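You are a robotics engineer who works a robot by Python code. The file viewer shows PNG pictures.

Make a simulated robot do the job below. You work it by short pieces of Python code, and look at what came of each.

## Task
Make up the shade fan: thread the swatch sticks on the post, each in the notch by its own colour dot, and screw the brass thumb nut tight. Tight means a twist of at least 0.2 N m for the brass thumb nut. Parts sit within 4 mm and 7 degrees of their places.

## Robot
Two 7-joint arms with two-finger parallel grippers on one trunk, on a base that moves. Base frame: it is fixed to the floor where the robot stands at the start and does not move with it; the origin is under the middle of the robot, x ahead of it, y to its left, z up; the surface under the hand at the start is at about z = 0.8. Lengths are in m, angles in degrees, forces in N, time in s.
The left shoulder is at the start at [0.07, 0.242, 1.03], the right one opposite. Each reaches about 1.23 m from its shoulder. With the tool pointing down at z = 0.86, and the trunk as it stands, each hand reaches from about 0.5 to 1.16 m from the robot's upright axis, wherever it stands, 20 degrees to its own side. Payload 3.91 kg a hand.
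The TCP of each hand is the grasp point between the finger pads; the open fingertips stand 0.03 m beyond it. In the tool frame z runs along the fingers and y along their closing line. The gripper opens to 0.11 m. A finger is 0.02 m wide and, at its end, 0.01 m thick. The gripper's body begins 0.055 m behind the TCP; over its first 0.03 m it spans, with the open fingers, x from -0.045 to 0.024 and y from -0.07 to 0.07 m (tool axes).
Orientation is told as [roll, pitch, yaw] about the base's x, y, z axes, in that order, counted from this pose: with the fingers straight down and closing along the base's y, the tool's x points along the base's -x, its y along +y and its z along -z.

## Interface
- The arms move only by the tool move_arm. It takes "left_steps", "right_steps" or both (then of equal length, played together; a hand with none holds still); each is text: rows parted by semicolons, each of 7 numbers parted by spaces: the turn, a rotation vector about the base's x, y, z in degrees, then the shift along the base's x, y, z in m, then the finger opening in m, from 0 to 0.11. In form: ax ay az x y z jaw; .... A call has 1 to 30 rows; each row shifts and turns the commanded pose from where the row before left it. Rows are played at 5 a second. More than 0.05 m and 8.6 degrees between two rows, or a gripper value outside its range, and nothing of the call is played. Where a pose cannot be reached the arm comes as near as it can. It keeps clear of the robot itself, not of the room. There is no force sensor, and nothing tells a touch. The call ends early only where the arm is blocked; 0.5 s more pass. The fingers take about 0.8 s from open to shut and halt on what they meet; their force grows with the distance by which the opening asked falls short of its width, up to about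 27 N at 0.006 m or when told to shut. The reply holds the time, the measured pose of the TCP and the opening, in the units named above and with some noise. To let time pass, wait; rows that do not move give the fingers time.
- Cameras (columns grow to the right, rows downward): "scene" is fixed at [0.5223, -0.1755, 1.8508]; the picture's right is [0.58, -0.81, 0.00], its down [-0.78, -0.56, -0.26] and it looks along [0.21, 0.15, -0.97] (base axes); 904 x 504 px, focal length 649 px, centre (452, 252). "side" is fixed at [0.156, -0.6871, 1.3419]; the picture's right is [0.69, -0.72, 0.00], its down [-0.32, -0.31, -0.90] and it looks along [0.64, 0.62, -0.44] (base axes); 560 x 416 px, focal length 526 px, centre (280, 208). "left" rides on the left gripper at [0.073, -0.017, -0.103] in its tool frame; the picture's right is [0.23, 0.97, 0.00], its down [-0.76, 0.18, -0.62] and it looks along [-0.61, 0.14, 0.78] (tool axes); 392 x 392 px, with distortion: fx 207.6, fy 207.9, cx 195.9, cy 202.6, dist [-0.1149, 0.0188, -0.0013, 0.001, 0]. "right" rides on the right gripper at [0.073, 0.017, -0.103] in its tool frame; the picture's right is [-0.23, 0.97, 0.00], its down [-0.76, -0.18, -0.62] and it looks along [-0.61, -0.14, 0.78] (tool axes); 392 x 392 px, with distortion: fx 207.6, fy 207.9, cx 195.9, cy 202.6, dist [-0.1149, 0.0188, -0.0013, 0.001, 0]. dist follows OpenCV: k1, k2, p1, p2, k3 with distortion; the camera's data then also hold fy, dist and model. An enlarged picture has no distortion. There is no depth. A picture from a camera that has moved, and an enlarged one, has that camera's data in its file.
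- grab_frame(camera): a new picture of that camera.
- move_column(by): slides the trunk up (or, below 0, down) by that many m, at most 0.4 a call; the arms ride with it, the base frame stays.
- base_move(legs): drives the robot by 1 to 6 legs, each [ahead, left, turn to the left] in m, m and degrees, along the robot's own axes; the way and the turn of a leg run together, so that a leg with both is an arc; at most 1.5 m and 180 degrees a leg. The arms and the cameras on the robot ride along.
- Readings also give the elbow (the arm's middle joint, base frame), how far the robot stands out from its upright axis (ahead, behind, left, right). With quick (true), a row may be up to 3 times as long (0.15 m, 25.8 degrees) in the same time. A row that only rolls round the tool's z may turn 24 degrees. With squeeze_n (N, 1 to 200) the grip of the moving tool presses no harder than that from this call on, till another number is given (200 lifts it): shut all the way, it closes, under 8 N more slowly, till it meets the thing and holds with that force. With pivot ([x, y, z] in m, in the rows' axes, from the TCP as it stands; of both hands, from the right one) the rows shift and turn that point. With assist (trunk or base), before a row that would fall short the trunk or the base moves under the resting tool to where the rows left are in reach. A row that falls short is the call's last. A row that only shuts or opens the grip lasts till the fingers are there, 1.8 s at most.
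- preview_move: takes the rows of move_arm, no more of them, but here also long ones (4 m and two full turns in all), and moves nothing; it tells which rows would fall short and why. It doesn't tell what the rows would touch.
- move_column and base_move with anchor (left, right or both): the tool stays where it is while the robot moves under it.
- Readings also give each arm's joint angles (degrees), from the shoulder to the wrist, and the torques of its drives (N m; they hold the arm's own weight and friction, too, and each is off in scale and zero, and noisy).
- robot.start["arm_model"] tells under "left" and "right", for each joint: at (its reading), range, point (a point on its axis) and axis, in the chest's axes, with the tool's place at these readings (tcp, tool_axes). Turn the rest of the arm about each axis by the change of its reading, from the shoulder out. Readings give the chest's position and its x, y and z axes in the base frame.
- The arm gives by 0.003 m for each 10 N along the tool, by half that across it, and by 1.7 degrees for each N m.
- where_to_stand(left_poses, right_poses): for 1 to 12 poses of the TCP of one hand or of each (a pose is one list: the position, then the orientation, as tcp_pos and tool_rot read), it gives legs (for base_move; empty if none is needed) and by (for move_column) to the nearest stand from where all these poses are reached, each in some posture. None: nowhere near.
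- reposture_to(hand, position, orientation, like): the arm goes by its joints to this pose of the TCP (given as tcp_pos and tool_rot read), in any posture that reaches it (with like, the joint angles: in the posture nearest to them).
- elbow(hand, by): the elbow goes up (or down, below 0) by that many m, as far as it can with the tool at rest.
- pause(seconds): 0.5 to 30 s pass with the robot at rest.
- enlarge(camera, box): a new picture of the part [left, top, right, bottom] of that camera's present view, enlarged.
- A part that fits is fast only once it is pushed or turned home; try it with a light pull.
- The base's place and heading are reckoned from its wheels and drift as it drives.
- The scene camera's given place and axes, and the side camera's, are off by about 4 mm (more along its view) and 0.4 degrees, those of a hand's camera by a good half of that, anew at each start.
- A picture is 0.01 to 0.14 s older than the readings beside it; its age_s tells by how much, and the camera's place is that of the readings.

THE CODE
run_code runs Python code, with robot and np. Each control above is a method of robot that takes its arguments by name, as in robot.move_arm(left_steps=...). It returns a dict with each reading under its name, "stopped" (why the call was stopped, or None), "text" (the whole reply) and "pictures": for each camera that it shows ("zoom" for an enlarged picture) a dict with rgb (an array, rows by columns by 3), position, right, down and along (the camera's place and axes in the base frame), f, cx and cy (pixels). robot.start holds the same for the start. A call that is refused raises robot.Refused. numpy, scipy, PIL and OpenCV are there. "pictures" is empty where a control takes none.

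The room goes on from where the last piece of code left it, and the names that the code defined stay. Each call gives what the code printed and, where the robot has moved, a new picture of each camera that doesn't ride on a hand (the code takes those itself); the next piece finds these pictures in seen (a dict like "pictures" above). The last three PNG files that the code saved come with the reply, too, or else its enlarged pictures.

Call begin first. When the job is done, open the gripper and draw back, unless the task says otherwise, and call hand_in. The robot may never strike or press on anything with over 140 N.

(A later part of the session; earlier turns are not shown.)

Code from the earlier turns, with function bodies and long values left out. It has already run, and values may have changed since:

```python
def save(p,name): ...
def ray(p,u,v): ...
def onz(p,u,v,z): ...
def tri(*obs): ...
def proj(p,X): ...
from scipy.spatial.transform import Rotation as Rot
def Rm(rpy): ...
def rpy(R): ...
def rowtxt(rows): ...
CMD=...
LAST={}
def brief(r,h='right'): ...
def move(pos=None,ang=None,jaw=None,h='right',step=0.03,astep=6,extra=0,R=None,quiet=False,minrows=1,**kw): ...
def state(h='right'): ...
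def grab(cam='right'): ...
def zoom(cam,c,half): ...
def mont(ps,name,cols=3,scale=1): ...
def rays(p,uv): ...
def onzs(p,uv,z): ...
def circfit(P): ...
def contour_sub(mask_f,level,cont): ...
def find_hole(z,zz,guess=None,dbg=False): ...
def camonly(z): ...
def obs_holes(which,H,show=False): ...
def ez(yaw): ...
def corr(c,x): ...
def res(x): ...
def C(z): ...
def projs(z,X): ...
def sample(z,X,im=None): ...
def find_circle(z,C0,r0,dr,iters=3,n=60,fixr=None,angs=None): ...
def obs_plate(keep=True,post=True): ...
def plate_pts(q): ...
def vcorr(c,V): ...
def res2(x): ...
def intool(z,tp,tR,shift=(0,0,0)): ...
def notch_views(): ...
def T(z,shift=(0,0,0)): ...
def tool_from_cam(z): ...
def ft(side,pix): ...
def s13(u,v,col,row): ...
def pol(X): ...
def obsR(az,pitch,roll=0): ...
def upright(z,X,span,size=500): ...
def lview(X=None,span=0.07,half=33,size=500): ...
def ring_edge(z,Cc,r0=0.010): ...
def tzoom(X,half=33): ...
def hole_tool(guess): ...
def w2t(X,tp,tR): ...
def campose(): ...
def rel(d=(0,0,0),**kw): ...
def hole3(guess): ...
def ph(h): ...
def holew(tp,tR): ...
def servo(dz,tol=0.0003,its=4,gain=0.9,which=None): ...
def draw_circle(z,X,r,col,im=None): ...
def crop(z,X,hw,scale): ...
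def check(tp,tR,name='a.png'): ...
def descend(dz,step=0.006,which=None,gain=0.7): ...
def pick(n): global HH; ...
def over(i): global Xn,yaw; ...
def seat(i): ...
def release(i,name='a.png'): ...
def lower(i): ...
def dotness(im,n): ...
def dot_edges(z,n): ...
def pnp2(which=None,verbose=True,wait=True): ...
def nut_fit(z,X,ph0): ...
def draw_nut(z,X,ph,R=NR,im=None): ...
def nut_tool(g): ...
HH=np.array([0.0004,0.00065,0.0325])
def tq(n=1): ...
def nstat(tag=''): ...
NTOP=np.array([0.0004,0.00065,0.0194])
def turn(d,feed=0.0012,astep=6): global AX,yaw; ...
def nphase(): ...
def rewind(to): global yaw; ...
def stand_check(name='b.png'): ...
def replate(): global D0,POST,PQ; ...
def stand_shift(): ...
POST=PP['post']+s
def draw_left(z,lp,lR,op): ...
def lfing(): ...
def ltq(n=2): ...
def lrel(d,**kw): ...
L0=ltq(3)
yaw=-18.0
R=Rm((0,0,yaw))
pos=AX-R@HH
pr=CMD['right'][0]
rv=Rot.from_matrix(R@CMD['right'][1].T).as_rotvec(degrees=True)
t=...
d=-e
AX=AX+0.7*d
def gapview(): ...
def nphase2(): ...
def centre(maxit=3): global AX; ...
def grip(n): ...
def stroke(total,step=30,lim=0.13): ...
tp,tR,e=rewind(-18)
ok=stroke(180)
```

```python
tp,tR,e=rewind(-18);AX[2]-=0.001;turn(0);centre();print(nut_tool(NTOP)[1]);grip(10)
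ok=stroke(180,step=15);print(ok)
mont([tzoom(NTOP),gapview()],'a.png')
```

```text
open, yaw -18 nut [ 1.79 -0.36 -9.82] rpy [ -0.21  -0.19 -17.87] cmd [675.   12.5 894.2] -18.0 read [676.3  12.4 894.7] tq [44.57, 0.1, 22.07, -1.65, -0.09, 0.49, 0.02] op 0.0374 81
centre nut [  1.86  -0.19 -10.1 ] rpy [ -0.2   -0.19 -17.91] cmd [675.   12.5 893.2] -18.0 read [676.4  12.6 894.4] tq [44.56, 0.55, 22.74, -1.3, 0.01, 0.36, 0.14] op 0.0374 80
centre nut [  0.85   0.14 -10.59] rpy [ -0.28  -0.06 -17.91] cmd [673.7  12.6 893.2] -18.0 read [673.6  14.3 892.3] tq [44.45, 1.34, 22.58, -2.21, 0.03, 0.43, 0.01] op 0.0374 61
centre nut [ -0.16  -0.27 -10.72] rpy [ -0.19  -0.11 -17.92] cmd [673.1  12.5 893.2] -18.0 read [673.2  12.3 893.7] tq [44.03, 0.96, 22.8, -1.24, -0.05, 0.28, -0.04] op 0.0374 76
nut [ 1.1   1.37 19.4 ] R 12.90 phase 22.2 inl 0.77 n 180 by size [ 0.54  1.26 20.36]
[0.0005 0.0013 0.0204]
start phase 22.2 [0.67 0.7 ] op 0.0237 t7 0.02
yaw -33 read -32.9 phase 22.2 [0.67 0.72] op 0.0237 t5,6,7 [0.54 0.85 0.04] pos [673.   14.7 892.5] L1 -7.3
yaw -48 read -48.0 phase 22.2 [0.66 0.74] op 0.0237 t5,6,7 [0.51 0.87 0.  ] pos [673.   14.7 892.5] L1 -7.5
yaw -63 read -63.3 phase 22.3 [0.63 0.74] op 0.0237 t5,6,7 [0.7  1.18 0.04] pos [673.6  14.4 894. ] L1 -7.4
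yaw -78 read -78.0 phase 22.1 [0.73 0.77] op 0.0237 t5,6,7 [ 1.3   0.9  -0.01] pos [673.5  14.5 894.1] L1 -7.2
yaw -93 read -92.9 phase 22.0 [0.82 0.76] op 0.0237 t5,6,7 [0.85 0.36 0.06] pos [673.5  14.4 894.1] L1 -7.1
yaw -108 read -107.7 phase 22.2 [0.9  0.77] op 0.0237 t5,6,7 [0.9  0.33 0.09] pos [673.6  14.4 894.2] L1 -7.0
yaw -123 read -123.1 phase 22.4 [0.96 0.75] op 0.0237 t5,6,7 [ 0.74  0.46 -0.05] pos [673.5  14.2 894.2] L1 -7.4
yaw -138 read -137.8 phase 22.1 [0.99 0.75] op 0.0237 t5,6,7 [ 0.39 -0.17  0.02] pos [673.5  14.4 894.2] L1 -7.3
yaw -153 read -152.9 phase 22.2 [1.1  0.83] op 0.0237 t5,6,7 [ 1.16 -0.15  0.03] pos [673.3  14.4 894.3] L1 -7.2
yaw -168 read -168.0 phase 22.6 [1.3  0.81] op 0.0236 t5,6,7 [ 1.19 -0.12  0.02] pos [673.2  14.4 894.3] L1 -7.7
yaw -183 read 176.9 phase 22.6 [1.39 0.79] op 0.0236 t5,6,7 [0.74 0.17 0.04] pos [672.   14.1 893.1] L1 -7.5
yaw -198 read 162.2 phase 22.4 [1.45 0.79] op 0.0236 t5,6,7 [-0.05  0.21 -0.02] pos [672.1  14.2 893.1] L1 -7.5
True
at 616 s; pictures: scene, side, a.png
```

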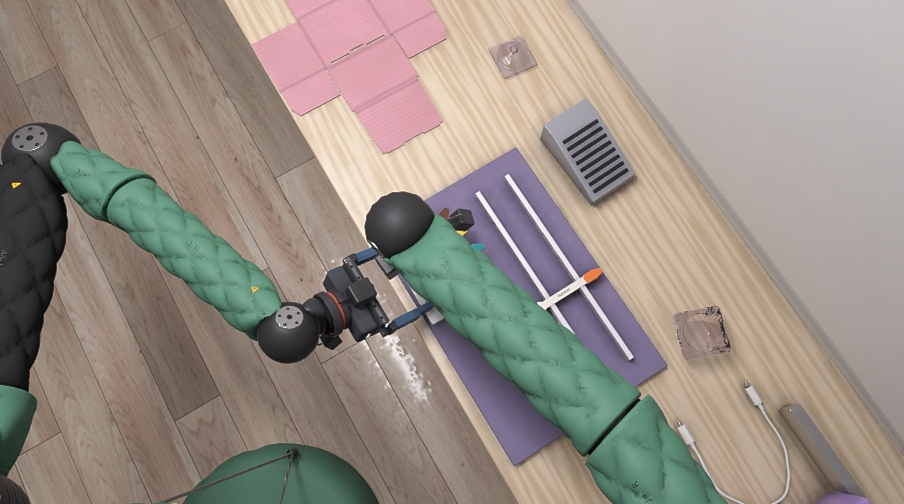

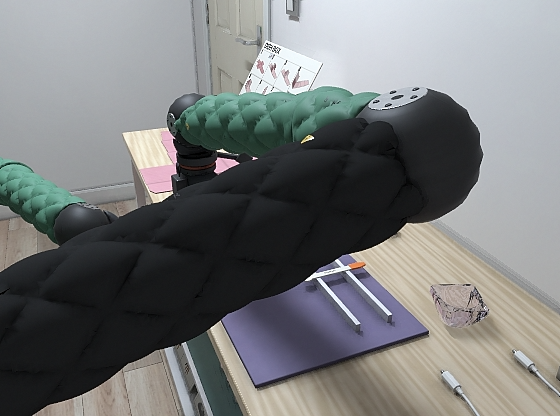

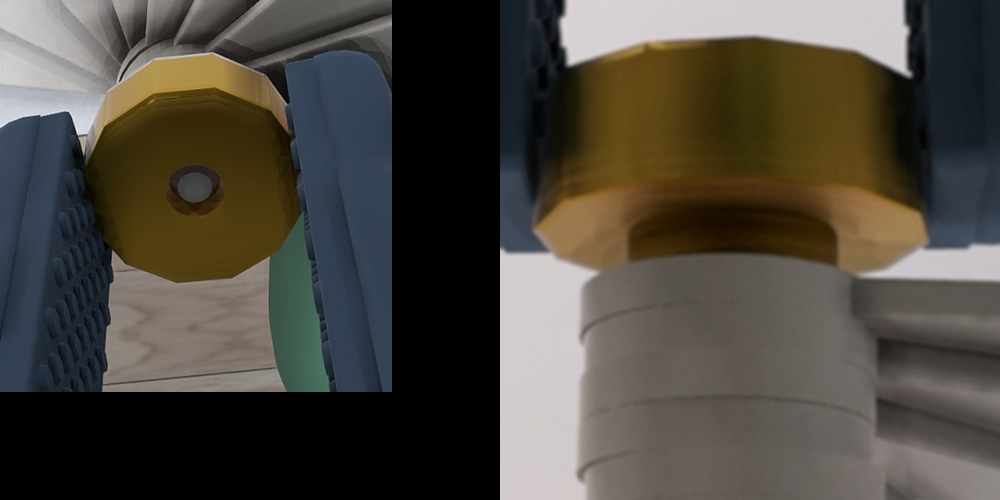

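```python
tp,tR,e=rewind(-18);centre();print(nut_tool(NTOP)[1]);g0=gapview();grip(10)
ok=stroke(180,step=12,lim=0.11);print(ok)
mont([tzoom(NTOP),g0,gapview()],'a.png')
```

```text
open, yaw -18 nut [ -2.66   0.75 -11.3 ] rpy [ -0.05   0.05 -17.94] cmd [673.1  12.5 892.7] -18.0 read [672.6  13.9 894. ] tq [44.47, 0.67, 22.87, -1.64, 0.01, 0.41, -0.09] op 0.0377 26
centre nut [ -2.71   0.81 -11.1 ] rpy [ -0.05   0.04 -17.95] cmd [673.1  12.5 892.7] -18.0 read [672.6  13.9 894. ] tq [44.13, 1.22, 22.56, -1.65, 0.12, 0.31, 0.05] op 0.0377 25
centre nut [  2.24   0.22 -10.09] rpy [ -0.16   0.07 -17.88] cmd [675.   11.9 892.7] -18.0 read [674.7  12.8 893.2] tq [45.1, 1.36, 22.66, -2.1, -0.07, 0.37, 0.01] op 0.0377 43
centre nut [  0.63  -0.87 -10.27] rpy [ -0.08   0.06 -17.94] cmd [673.4  11.8 892.7] -18.0 read [672.6  13.5 894.3] tq [43.86, 0.89, 21.94, -2.22, 0.05, 0.47, 0.05] op 0.0377 48
nut [ 2.86  1.75 19.4 ] R 12.82 phase 22.3 inl 0.77 n 180 by size [ 1.92  1.57 21.07]
[0.0019 0.0016 0.0211]
start phase 22.3 [2.88 0.81] op 0.0234 t7 -0.10
yaw -30 read -29.7 phase 22.4 [2.87 0.8 ] op 0.0234 t5,6,7 [0.38 0.59 0.02] pos [674.   12.3 893.7] L1 -7.2
yaw -42 read -41.8 phase 22.4 [2.87 0.82] op 0.0234 t5,6,7 [ 0.47  0.73 -0.02] pos [673.8  12.1 893.6] L1 -7.8
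yaw -54 read -54.1 phase 22.0 [2.8  0.81] op 0.0234 t5,6,7 [0.72 0.23 0.07] pos [673.1  12.8 893.6] L1 -7.5
yaw -66 read -66.0 phase 22.0 [2.76 0.78] op 0.0234 t5,6,7 [ 0.03  0.16 -0.04] pos [672.9  12.7 893.6] L1 -7.3
yaw -78 read -78.0 phase 22.0 [2.75 0.8 ] op 0.0234 t5,6,7 [ 0.28 -0.19  0.03] pos [672.6  12.9 893.5] L1 -7.2
yaw -90 read -89.8 phase 22.1 [2.64 0.78] op 0.0234 t5,6,7 [ 0.3  -0.06  0.09] pos [671.5  12.8 893.9] L1 -7.1
yaw -102 read -101.8 phase 22.3 [2.63 0.78] op 0.0234 t5,6,7 [-0.04  0.32  0.05] pos [671.2  12.8 893.8] L1 -7.5
yaw -114 read -113.9 phase 22.3 [2.56 0.76] op 0.0234 t5,6,7 [-0.64 -0.25  0.08] pos [671.2  13.1 893.7] L1 -7.3
yaw -126 read -125.8 phase 22.2 [2.46 0.76] op 0.0234 t5,6,7 [-0.58 -0.31  0.06] pos [671.1  13.3 893.6] L1 -7.4
yaw -138 read -137.9 phase 22.0 [2.42 0.77] op 0.0234 t5,6,7 [-0.4  -0.19  0.04] pos [670.4  13.  893. ] L1 -7.3
yaw -150 read -150.1 phase 22.1 [2.31 0.79] op 0.0234 t5,6,7 [-0.51 -0.15  0.02] pos [670.3  13.2 892.9] L1 -7.4
yaw -162 read -161.9 phase 22.0 [2.24 0.8 ] op 0.0234 t5,6,7 [-0.5  -0.25  0.01] pos [670.5  13.5 892.8] L1 -7.3
yaw -174 read -174.0 phase 22.0 [2.14 0.78] op 0.0234 t5,6,7 [-0.5  -0.28 -0.02] pos [671.1  13.3 892.2] L1 -7.4
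yaw -186 read 174.2 phase 22.0 [1.99 0.77] op 0.0234 t5,6,7 [-0.47 -0.38  0.04] pos [671.3  13.6 892. ] L1 -7.4
yaw -198 read 162.1 phase 22.0 [1.92 0.76] op 0.0234 t5,6,7 [-0.83  0.26  0.  ] pos [671.4  13.7 891.9] L1 -7.2
True
at 665 s; pictures: scene, side, a.png
```

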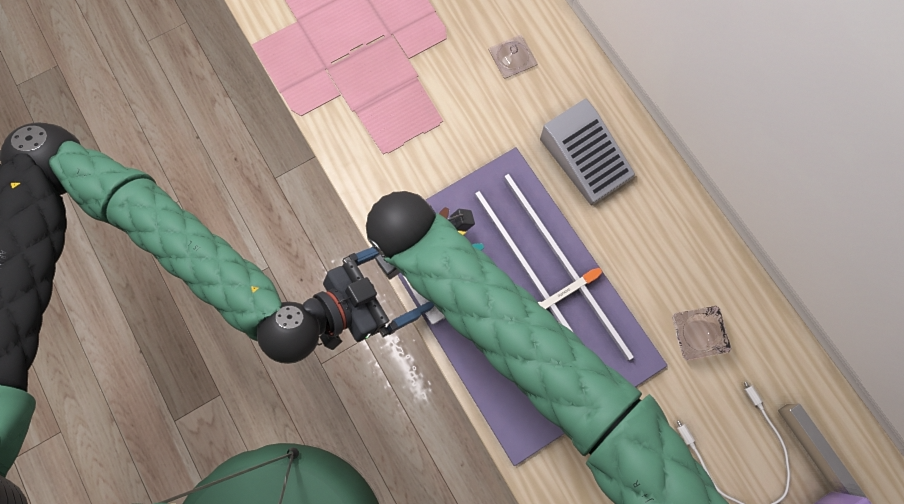

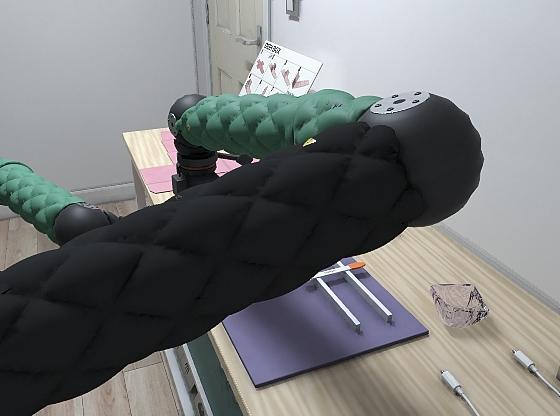

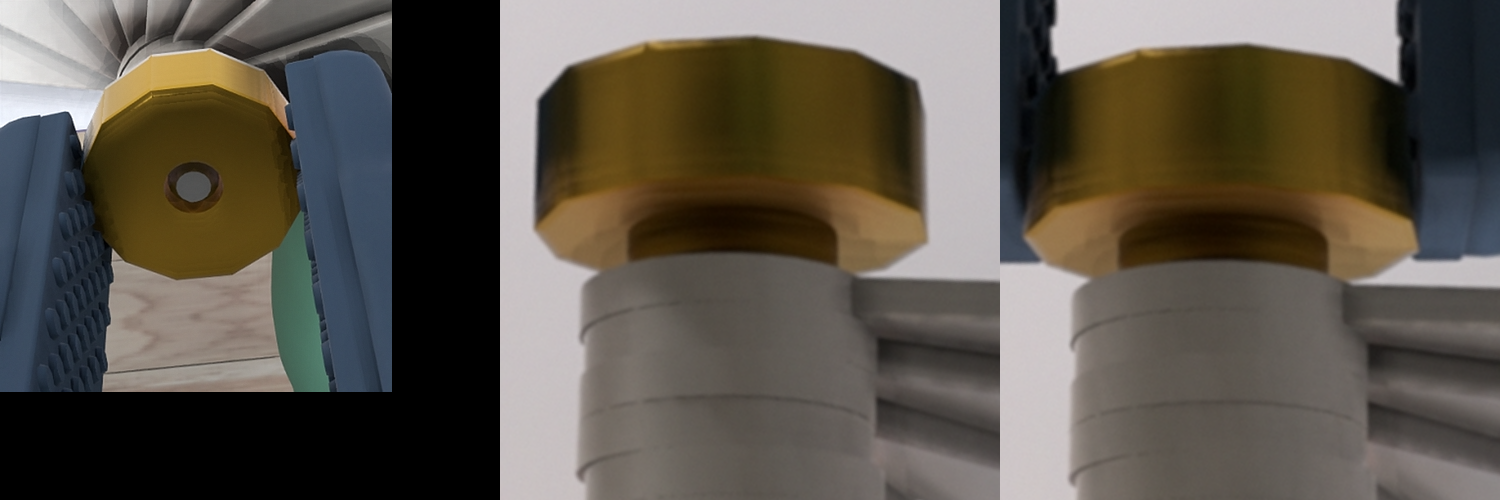

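```python
import os,glob
fs=sorted(glob.glob('*zoom*'),key=os.path.getmtime);print(len(fs),fs[-4:])
pl_=grab('left');LB=proj(pl_,POST-[0,0,0.020]);print(LB)
def stackview():
    z=zoom('left',LB,38);d=dict(z)
    global LREF
    if 'LREF' not in globals(): LREF=camonly(z)
    d.update({k:LREF[k] for k in('position','right','down','along')})
    return upright(d,POST-[0,0,0.022],0.062,800)
S=[stackview()]
z=tzoom(NTOP);mont([S[0],crop(z,NTOP+[0.0015,0,0],65,6)],'a.png')
```

```text
0 []
[189.5392 198.2924]
at 665 s; pictures: a.png
```

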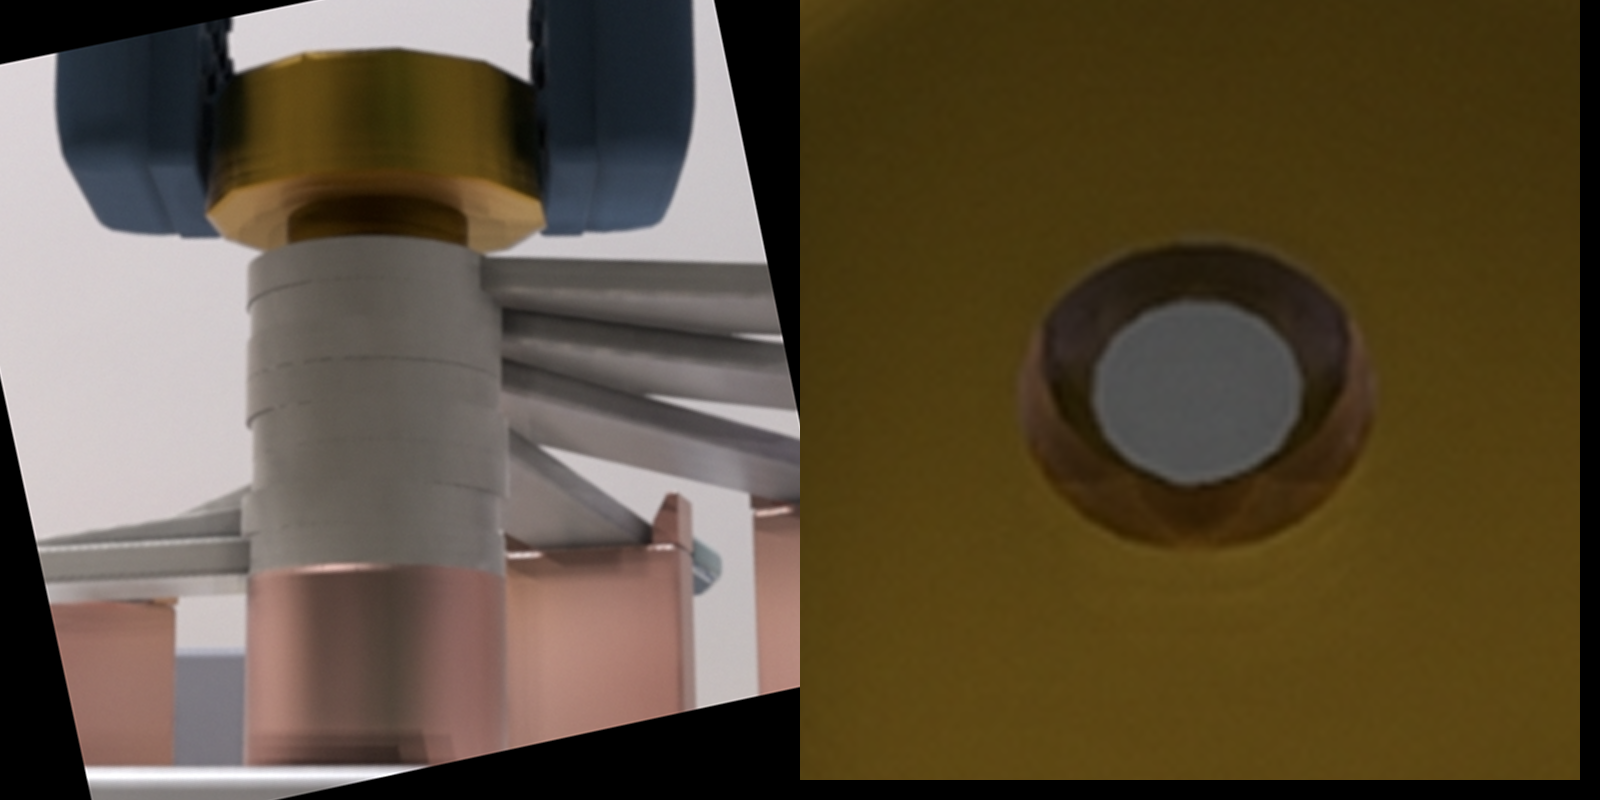

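```python
def centre2():
    global AX
    for k in range(3):
        state();X,X3,q,im=nut_tool(np.array([0.0004,0.00065,0.0205]));Xm=(X+X3)/2
        d=CMD['right'][1]@(Xm-[0.0004,0.00065,0.0200])
        if np.hypot(*d[:2])<0.0006 and abs(d[2])<0.0008: break
        if k<2: AX=AX+0.6*d;turn(0)
def rewind(to):
    move(jaw=0.038,extra=3,quiet=True)
    while yaw<to-1e-6: turn(min(120,to-yaw),feed=0,astep=8)
rewind(-18);centre2();grip(10)
ok=stroke(96,step=12,lim=0.11);print(ok)
S.append(stackview());z=tzoom(NTOP);mont([S[-1],crop(z,NTOP,65,6)],'a.png')
```

```text
nut [ 3.01  2.12 20.5 ] R 12.91 phase 21.6 inl 0.77 n 180 by size [ 2.54  2.04 21.33]
nut [ 0.6   1.76 20.5 ] R 13.06 phase 21.6 inl 0.77 n 180 by size [ 0.9   1.81 19.98]
nut [ 0.23  0.15 20.5 ] R 13.09 phase 21.5 inl 0.74 n 180 by size [ 0.71  0.25 19.68]
start phase 21.8 [0.73 0.64] op 0.0241 t7 0.01
yaw -30 read -29.9 phase 21.9 [0.81 0.65] op 0.0241 t5,6,7 [-0.01  0.42  0.  ] pos [673.4  14.3 891.3] L1 -7.4
yaw -42 read -42.0 phase 21.8 [0.82 0.67] op 0.0241 t5,6,7 [0.4  0.81 0.1 ] pos [673.3  14.3 891.3] L1 -7.4
yaw -54 read -53.9 phase 21.8 [0.82 0.69] op 0.0241 t5,6,7 [0.9  0.49 0.03] pos [673.1  14.4 891.3] L1 -7.2
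yaw -66 read -65.9 phase 21.7 [0.79 0.68] op 0.0241 t5,6,7 [ 0.56 -0.12  0.02] pos [673.1  14.4 891.4] L1 -7.4
yaw -78 read -77.9 phase 21.6 [0.81 0.72] op 0.0241 t5,6,7 [0.85 0.42 0.03] pos [673.   14.4 891.4] L1 -7.5
yaw -90 read -90.2 phase 21.5 [0.82 0.71] op 0.0241 t5,6,7 [0.9  0.4  0.05] pos [672.6  15.3 891.2] L1 -7.6
yaw -102 read -101.7 phase 21.6 [0.85 0.7 ] op 0.0241 t5,6,7 [0.63 0.88 0.07] pos [672.6  15.3 891.2] L1 -7.2
yaw -114 read -114.0 phase 21.7 [1.   0.73] op 0.0241 t5,6,7 [0.91 0.36 0.04] pos [672.4  15.1 891.3] L1 -7.4
True
at 699 s; pictures: scene, side, a.png
```

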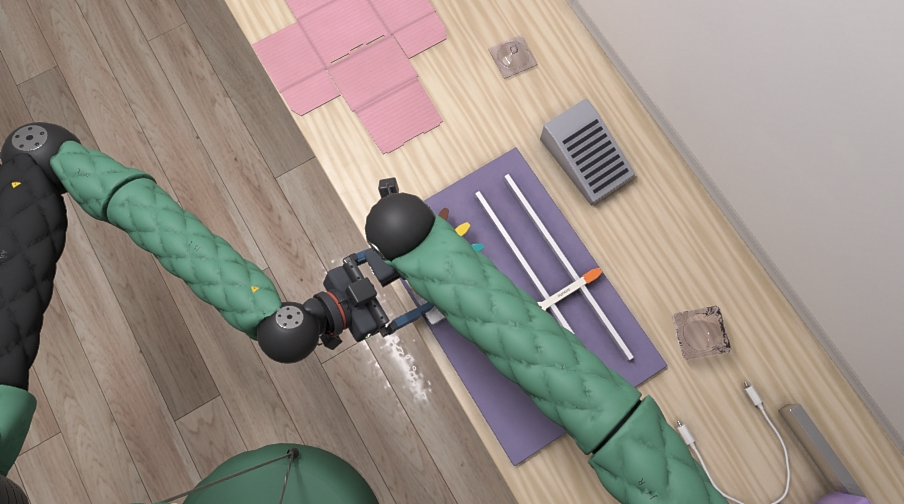

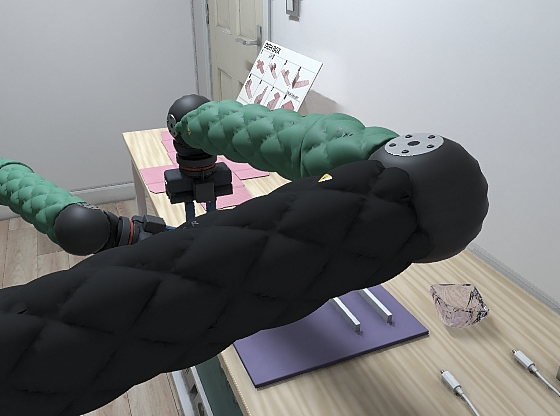

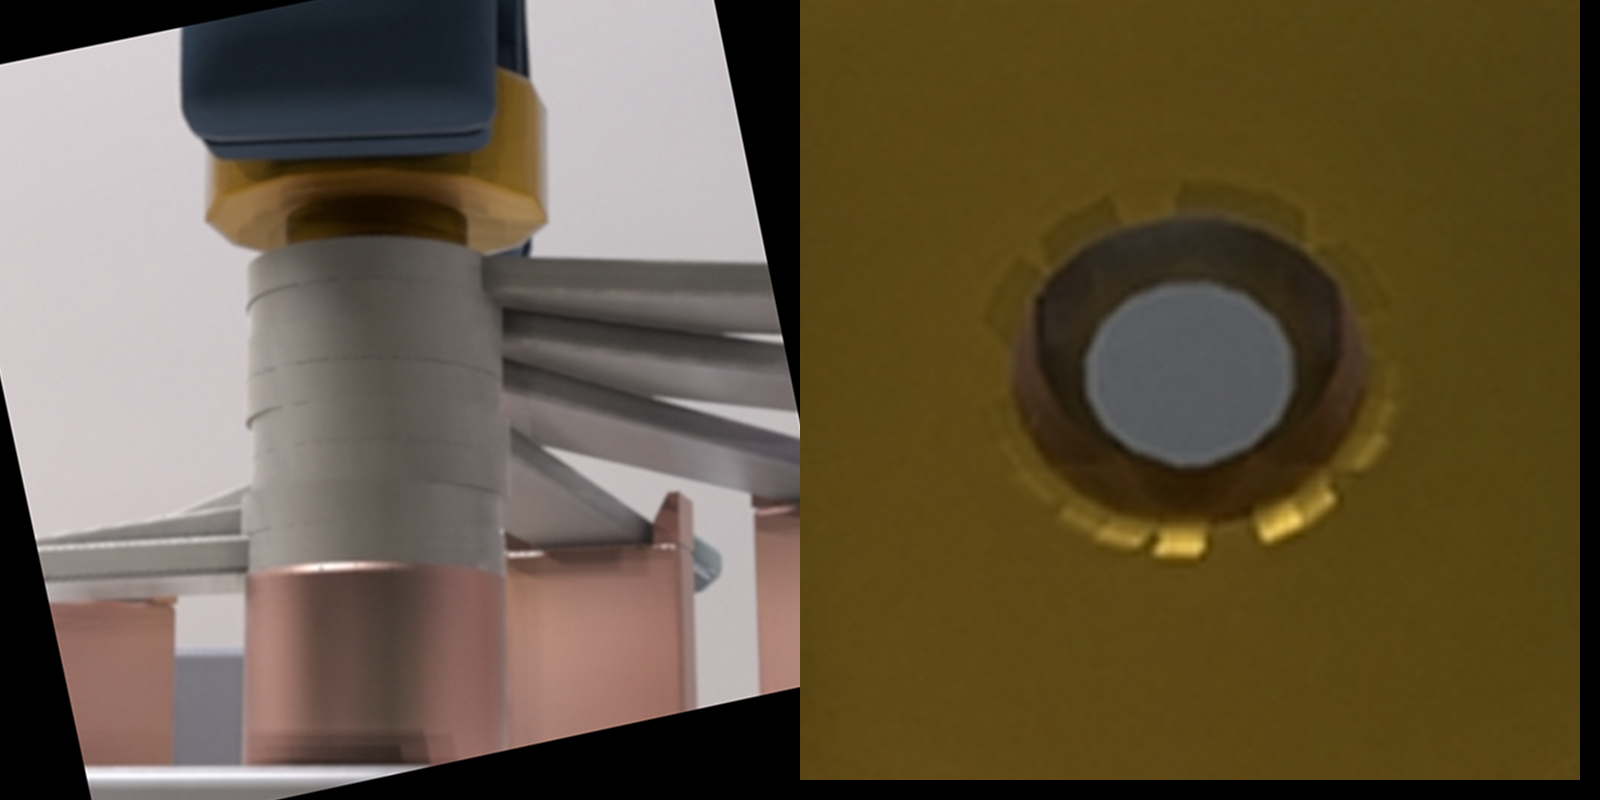

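```python
ok=stroke(84,step=12,lim=0.13);print(ok)
S.append(stackview());z=tzoom(NTOP);mont([S[-1],crop(z,NTOP,65,6)],'a.png')
```

```text
start phase 21.5 [0.52 0.73] op 0.0241 t7 0.06
yaw -126 read -126.3 phase 21.6 [1.02 0.72] op 0.0241 t5,6,7 [0.86 0.3  0.02] pos [672.4  15.3 891.3] L1 -7.6
yaw -138 read -138.0 phase 21.5 [1.01 0.74] op 0.0236 t5,6,7 [ 0.49 -0.15  0.01] pos [672.4  15.5 891.3] L1 -7.2
yaw -150 read -150.0 phase 21.5 [1.05 0.8 ] op 0.0234 t5,6,7 [ 0.48 -0.17  0.08] pos [672.4  15.5 891.4] L1 -7.5
yaw -162 read -162.2 phase 21.8 [1.09 0.8 ] op 0.0235 t5,6,7 [ 0.6  -0.29 -0.01] pos [672.4  15.5 891.4] L1 -7.4
yaw -174 read -173.9 phase 21.3 [1.11 0.78] op 0.0237 t5,6,7 [ 0.66 -0.17  0.  ] pos [672.3  15.7 891.4] L1 -7.3
yaw -186 read 174.0 phase 21.4 [1.23 0.8 ] op 0.024 t5,6,7 [ 0.49 -0.38  0.06] pos [671.   15.2 891. ] L1 -7.4
yaw -198 read 162.2 phase 21.1 [1.2  0.81] op 0.024 t5,6,7 [-0.32 -0.37  0.01] pos [671.2  15.2 891. ] L1 -7.1
True
at 716 s; pictures: scene, side, a.png
```

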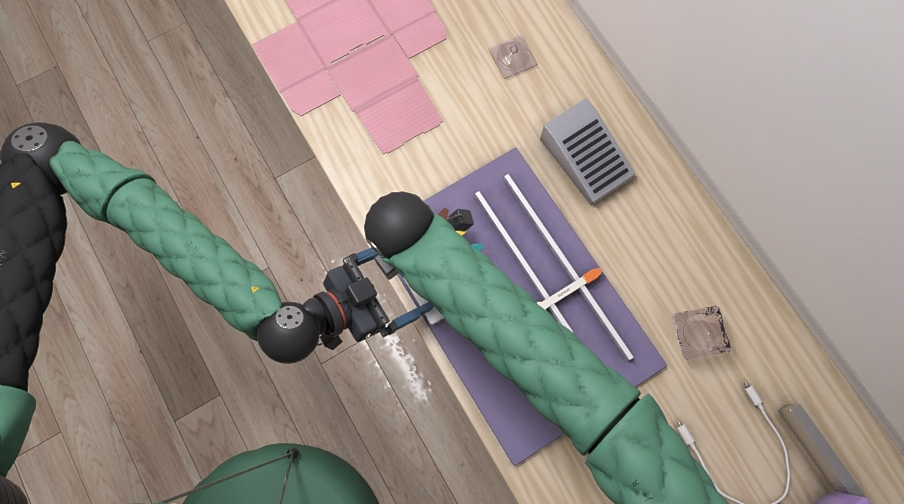

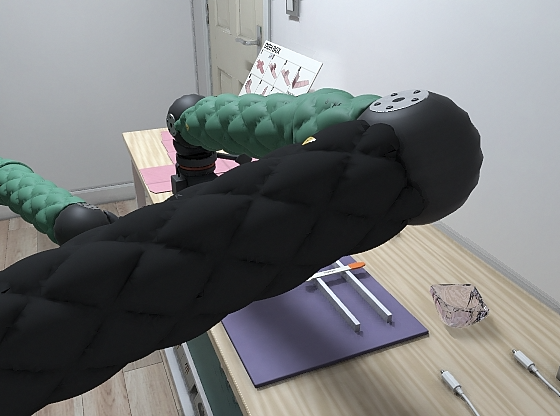

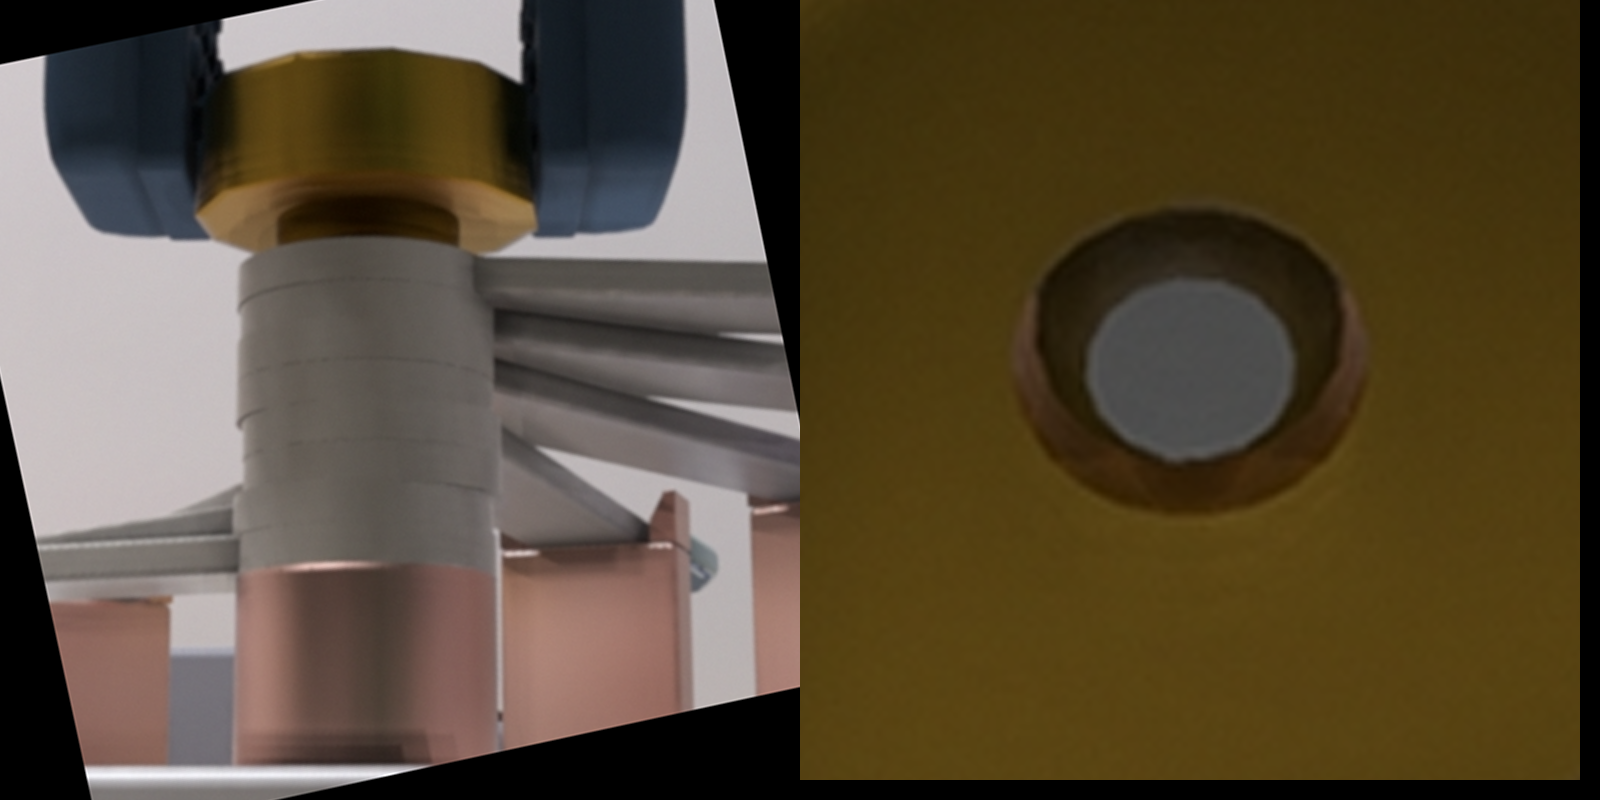

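```python
rewind(-18);centre2();grip(10)
ok=stroke(96,step=12,lim=0.13);print(ok)
S.append(stackview());z=tzoom(NTOP);mont([S[-1],crop(z,NTOP,65,6)],'a.png')
```

```text
nut [ 1.3   1.58 20.5 ] R 12.97 phase 20.6 inl 0.76 n 180 by size [ 1.15  1.55 20.77]
nut [ 1.32  1.55 20.5 ] R 12.97 phase 20.8 inl 0.77 n 180 by size [ 1.13  1.51 20.82]
nut [-0.54  0.39 20.5 ] R 13.12 phase 20.8 inl 0.74 n 180 by size [ 0.1   0.52 19.43]
start phase 21.2 [-0.06  0.63] op 0.0236 t7 0.04
yaw -30 read -29.7 phase 21.5 [-0.08  0.63] op 0.0236 t5,6,7 [ 0.05  0.4  -0.01] pos [670.   16.  891.4] L1 -7.1
yaw -42 read -41.9 phase 21.5 [-0.07  0.62] op 0.0236 t5,6,7 [-0.11  0.27 -0.03] pos [670.2  16.2 891.4] L1 -7.3
yaw -54 read -53.8 phase 20.9 [0.02 0.65] op 0.0237 t5,6,7 [-0.06  0.3   0.05] pos [670.3  15.3 890.8] L1 -7.2
yaw -66 read -65.8 phase 19.4 [0.22 0.7 ] op 0.0239 t5,6,7 [-0.04  0.34  0.09] pos [670.3  15.3 891.2] L1 -7.9
yaw -78 read -77.6 phase 19.2 [0.2  0.71] op 0.0239 t5,6,7 [0.06 0.29 0.02] pos [670.6  15.5 891.2] L1 -7.5
yaw -90 read -89.6 phase 17.0 [-0.21  0.76] op 0.0246 t5,6,7 [1.   0.78 0.07] pos [670.8  15.3 891.4] L1 -7.6
yaw -102 read -101.9 phase 8.5 [0.49 0.74] op 0.0252 t5,6,7 [ 0.5  -0.07  0.09] pos [671.4  15.7 892.5] L1 -7.3
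False
at 750 s; pictures: scene, side, a.png
```

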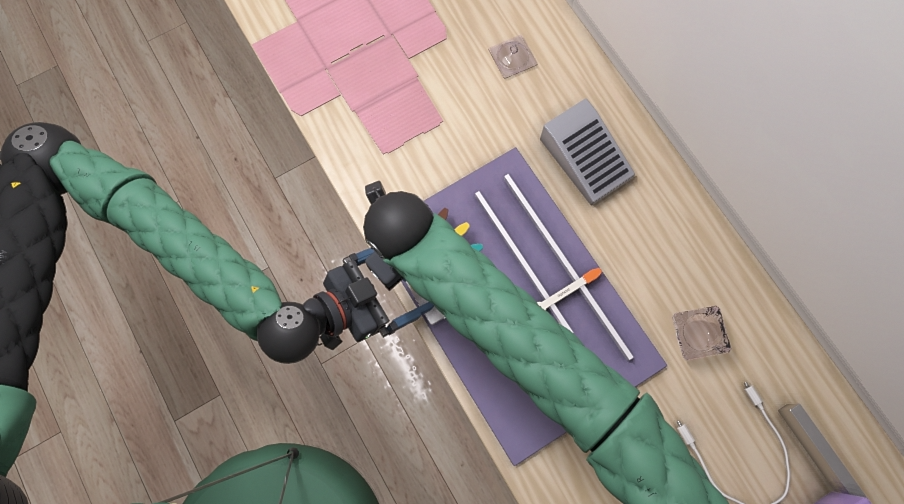

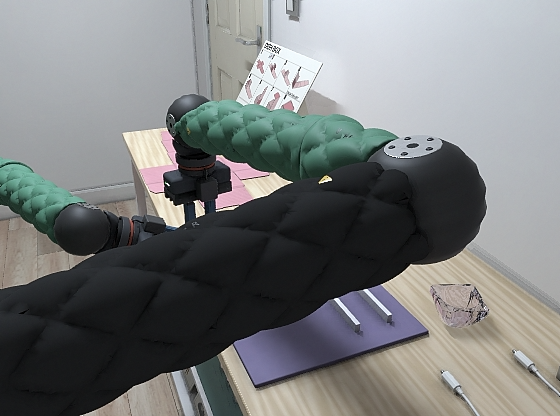

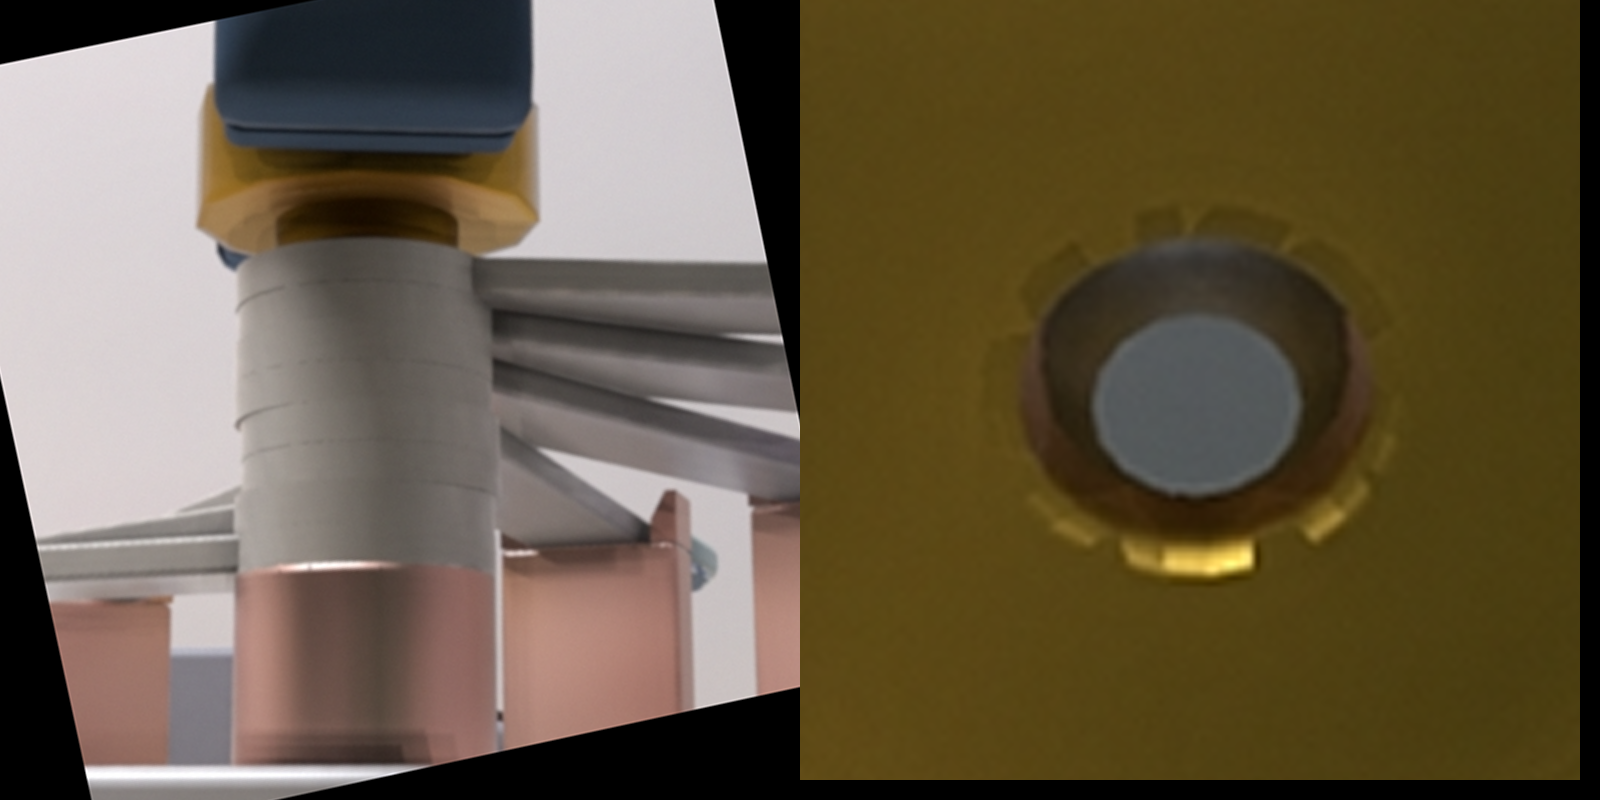

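```python
def t7m(n=8):
    o=[]
    for k in range(n): r=robot.pause(seconds=0.5);o.append(r['right_joint torques'][6])
    LAST['r']=r;return np.mean(o),np.std(o)/np.sqrt(n)
move(jaw=0.038,extra=3,quiet=True);turn(25,feed=0);turn(-12,feed=0);centre2()
B7=t7m(16);print('zero',B7,'yaw',yaw)
grip(200);t=t7m(8);ph,c,fr=nphase2();print('shut',t,ph,c,LAST['r']['right_opening'])
LOG=[]
def tighten(nsteps,step=4,goal=0.32):
    for k in range(nsteps):
        turn(-step,feed=0.001,astep=2);t=t7m(8);ph,c,fr=nphase2();r=LAST['r'];T7=t[0]-B7[0]
        LOG.append((yaw,T7,ph))
        print('yaw %.0f read %.1f T %.3f +-%.3f phase %.1f nut angle %.1f'%(yaw,r['right_tool_rot'][2],T7,t[1],ph,(r['right_tool_rot'][2]-ph)%30),np.round(c*1000,2),'op',r['right_opening'],'t5,6',r['right_joint torques'][4:6],'pos',np.round(np.array(r['right_tcp_pos'])*1000,1))
        if T7>goal: break
tighten(6)
S.append(stackview());z=tzoom(NTOP);mont([S[-1],z],'a.png')
```

```text
nut [-0.31  1.6  20.5 ] R 13.00 phase 21.6 inl 0.73 n 180 by size [-0.29  1.6  20.47]
nut [-0.41  0.13 20.5 ] R 13.03 phase 21.5 inl 0.74 n 180 by size [-0.24  0.16 20.22]
nut [ 0.93  0.27 20.5 ] R 12.98 phase 21.4 inl 0.74 n 180 by size [ 0.83  0.25 20.67]
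zero (np.float64(-0.025000000000000005), np.float64(0.011759304826391738)) yaw -89.0
shut (np.float64(0.0125), np.float64(0.02104682280060342)) 21.615755793892138 [0.0017 0.0007] 0.0233
yaw -93 read -92.6 T 0.064 +-0.016 phase 21.5 nut angle 5.9 [1.74 0.74] op 0.0233 t5,6 [0.07, 0.26] pos [671.6  14.2 892.1]
yaw -97 read -96.8 T 0.055 +-0.031 phase 21.6 nut angle 1.6 [1.75 0.75] op 0.0233 t5,6 [-0.18, 0.29] pos [671.6  14.3 892.1]
yaw -101 read -100.9 T 0.086 +-0.023 phase 21.7 nut angle 27.4 [1.27 0.71] op 0.0233 t5,6 [0.05, 0.29] pos [671.5  14.3 892. ]
yaw -105 read -105.0 T 0.049 +-0.022 phase 21.5 nut angle 23.5 [1.74 0.76] op 0.0233 t5,6 [0.35, -0.23] pos [671.4  14.5 892. ]
yaw -109 read -108.8 T 0.098 +-0.029 phase 21.7 nut angle 19.5 [1.75 0.76] op 0.0233 t5,6 [-0.11, 0.25] pos [671.5  14.6 892. ]
yaw -113 read -112.8 T 0.051 +-0.016 phase 21.6 nut angle 15.6 [1.74 0.75] op 0.0233 t5,6 [-0.09, 0.22] pos [671.4  14.6 892. ]
at 801 s; pictures: scene, side, a.png
```

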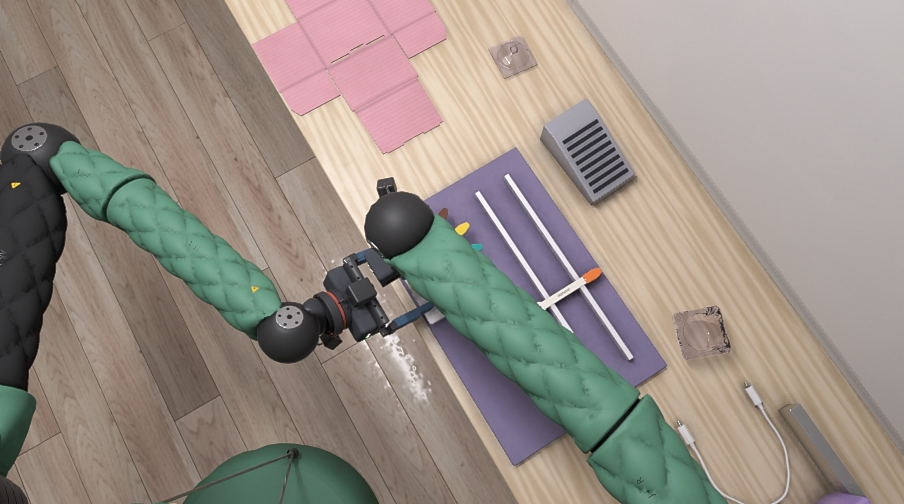

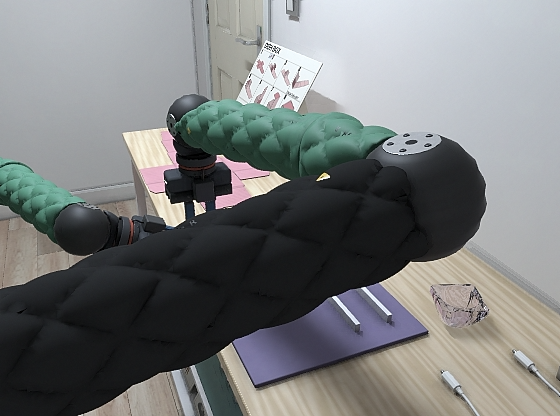

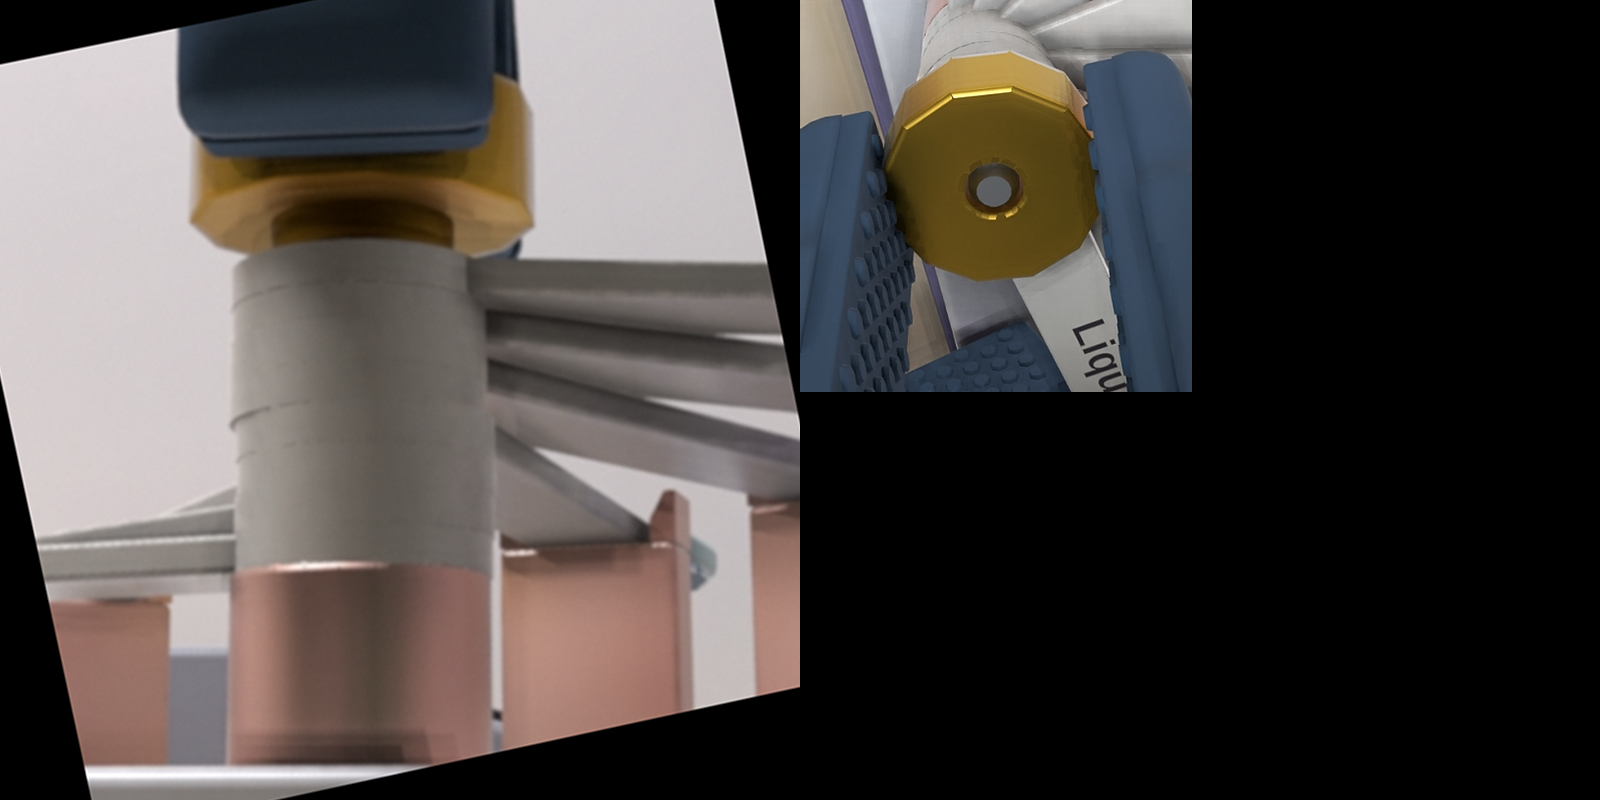

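```python
def tighten(nsteps,step=8,goal=0.32):
    ph0=nphase2()[0]
    for k in range(nsteps):
        r0=turn(-step,feed=0.001,astep=4);t=t7m(6);ph,c,fr=nphase2();r=LAST['r'];T7=t[0]-B7[0]
        LOG.append((yaw,T7,ph))
        print('yaw %.0f read %.1f/%.1f first %.2f T %.3f +-%.3f phase %.1f'%(yaw,r0['right_tool_rot'][2],r['right_tool_rot'][2],r0['right_joint torques'][6]-B7[0],T7,t[1],ph),np.round(c*1000,2),'op',r['right_opening'],'t5,6',r['right_joint torques'][4:6],'pos',np.round(np.array(r['right_tcp_pos'])*1000,1))
        if T7>goal or abs((ph-ph0+15)%30-15)>8: break
tighten(9)
S.append(stackview());z=tzoom(NTOP);mont([S[-1],crop(z,NTOP,65,6)],'a.png')
```

```text
yaw -121 read -120.6/-120.9 first 0.12 T 0.078 +-0.024 phase 21.4 [1.72 0.73] op 0.0233 t5,6 [-0.19, 0.37] pos [671.4  14.7 892. ]
yaw -129 read -128.7/-128.8 first 0.15 T 0.087 +-0.020 phase 21.7 [1.73 0.73] op 0.0233 t5,6 [-0.32, 0.14] pos [671.1  15.9 890.5]
yaw -137 read -136.4/-136.7 first 0.14 T 0.110 +-0.034 phase 21.4 [1.71 0.74] op 0.0233 t5,6 [0.03, 0.29] pos [671.1  16.  890.5]
yaw -145 read -144.4/-144.7 first 0.18 T 0.108 +-0.039 phase 21.5 [1.71 0.76] op 0.0233 t5,6 [-0.38, 0.72] pos [671.1  15.9 890.5]
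yaw -153 read -152.4/-152.6 first 0.21 T 0.095 +-0.010 phase 21.6 [1.72 0.78] op 0.0233 t5,6 [0.02, 0.18] pos [671.1  16.1 890.5]
yaw -161 read -160.4/-160.5 first 0.17 T 0.235 +-0.011 phase 21.6 [1.69 0.77] op 0.0233 t5,6 [0.08, 0.23] pos [671.1  16.2 890.5]
yaw -169 read -168.1/-168.2 first 0.21 T 0.248 +-0.020 phase 13.8 [1.65 0.73] op 0.0243 t5,6 [0.14, 0.1] pos [671.   16.4 890.2]
yaw -177 read -176.2/-176.3 first 0.24 T 0.250 +-0.014 phase 5.4 [1.39 0.66] op 0.0247 t5,6 [0.09, 0.33] pos [670.4  16.3 891. ]
at 832 s; pictures: scene, side, a.png
```

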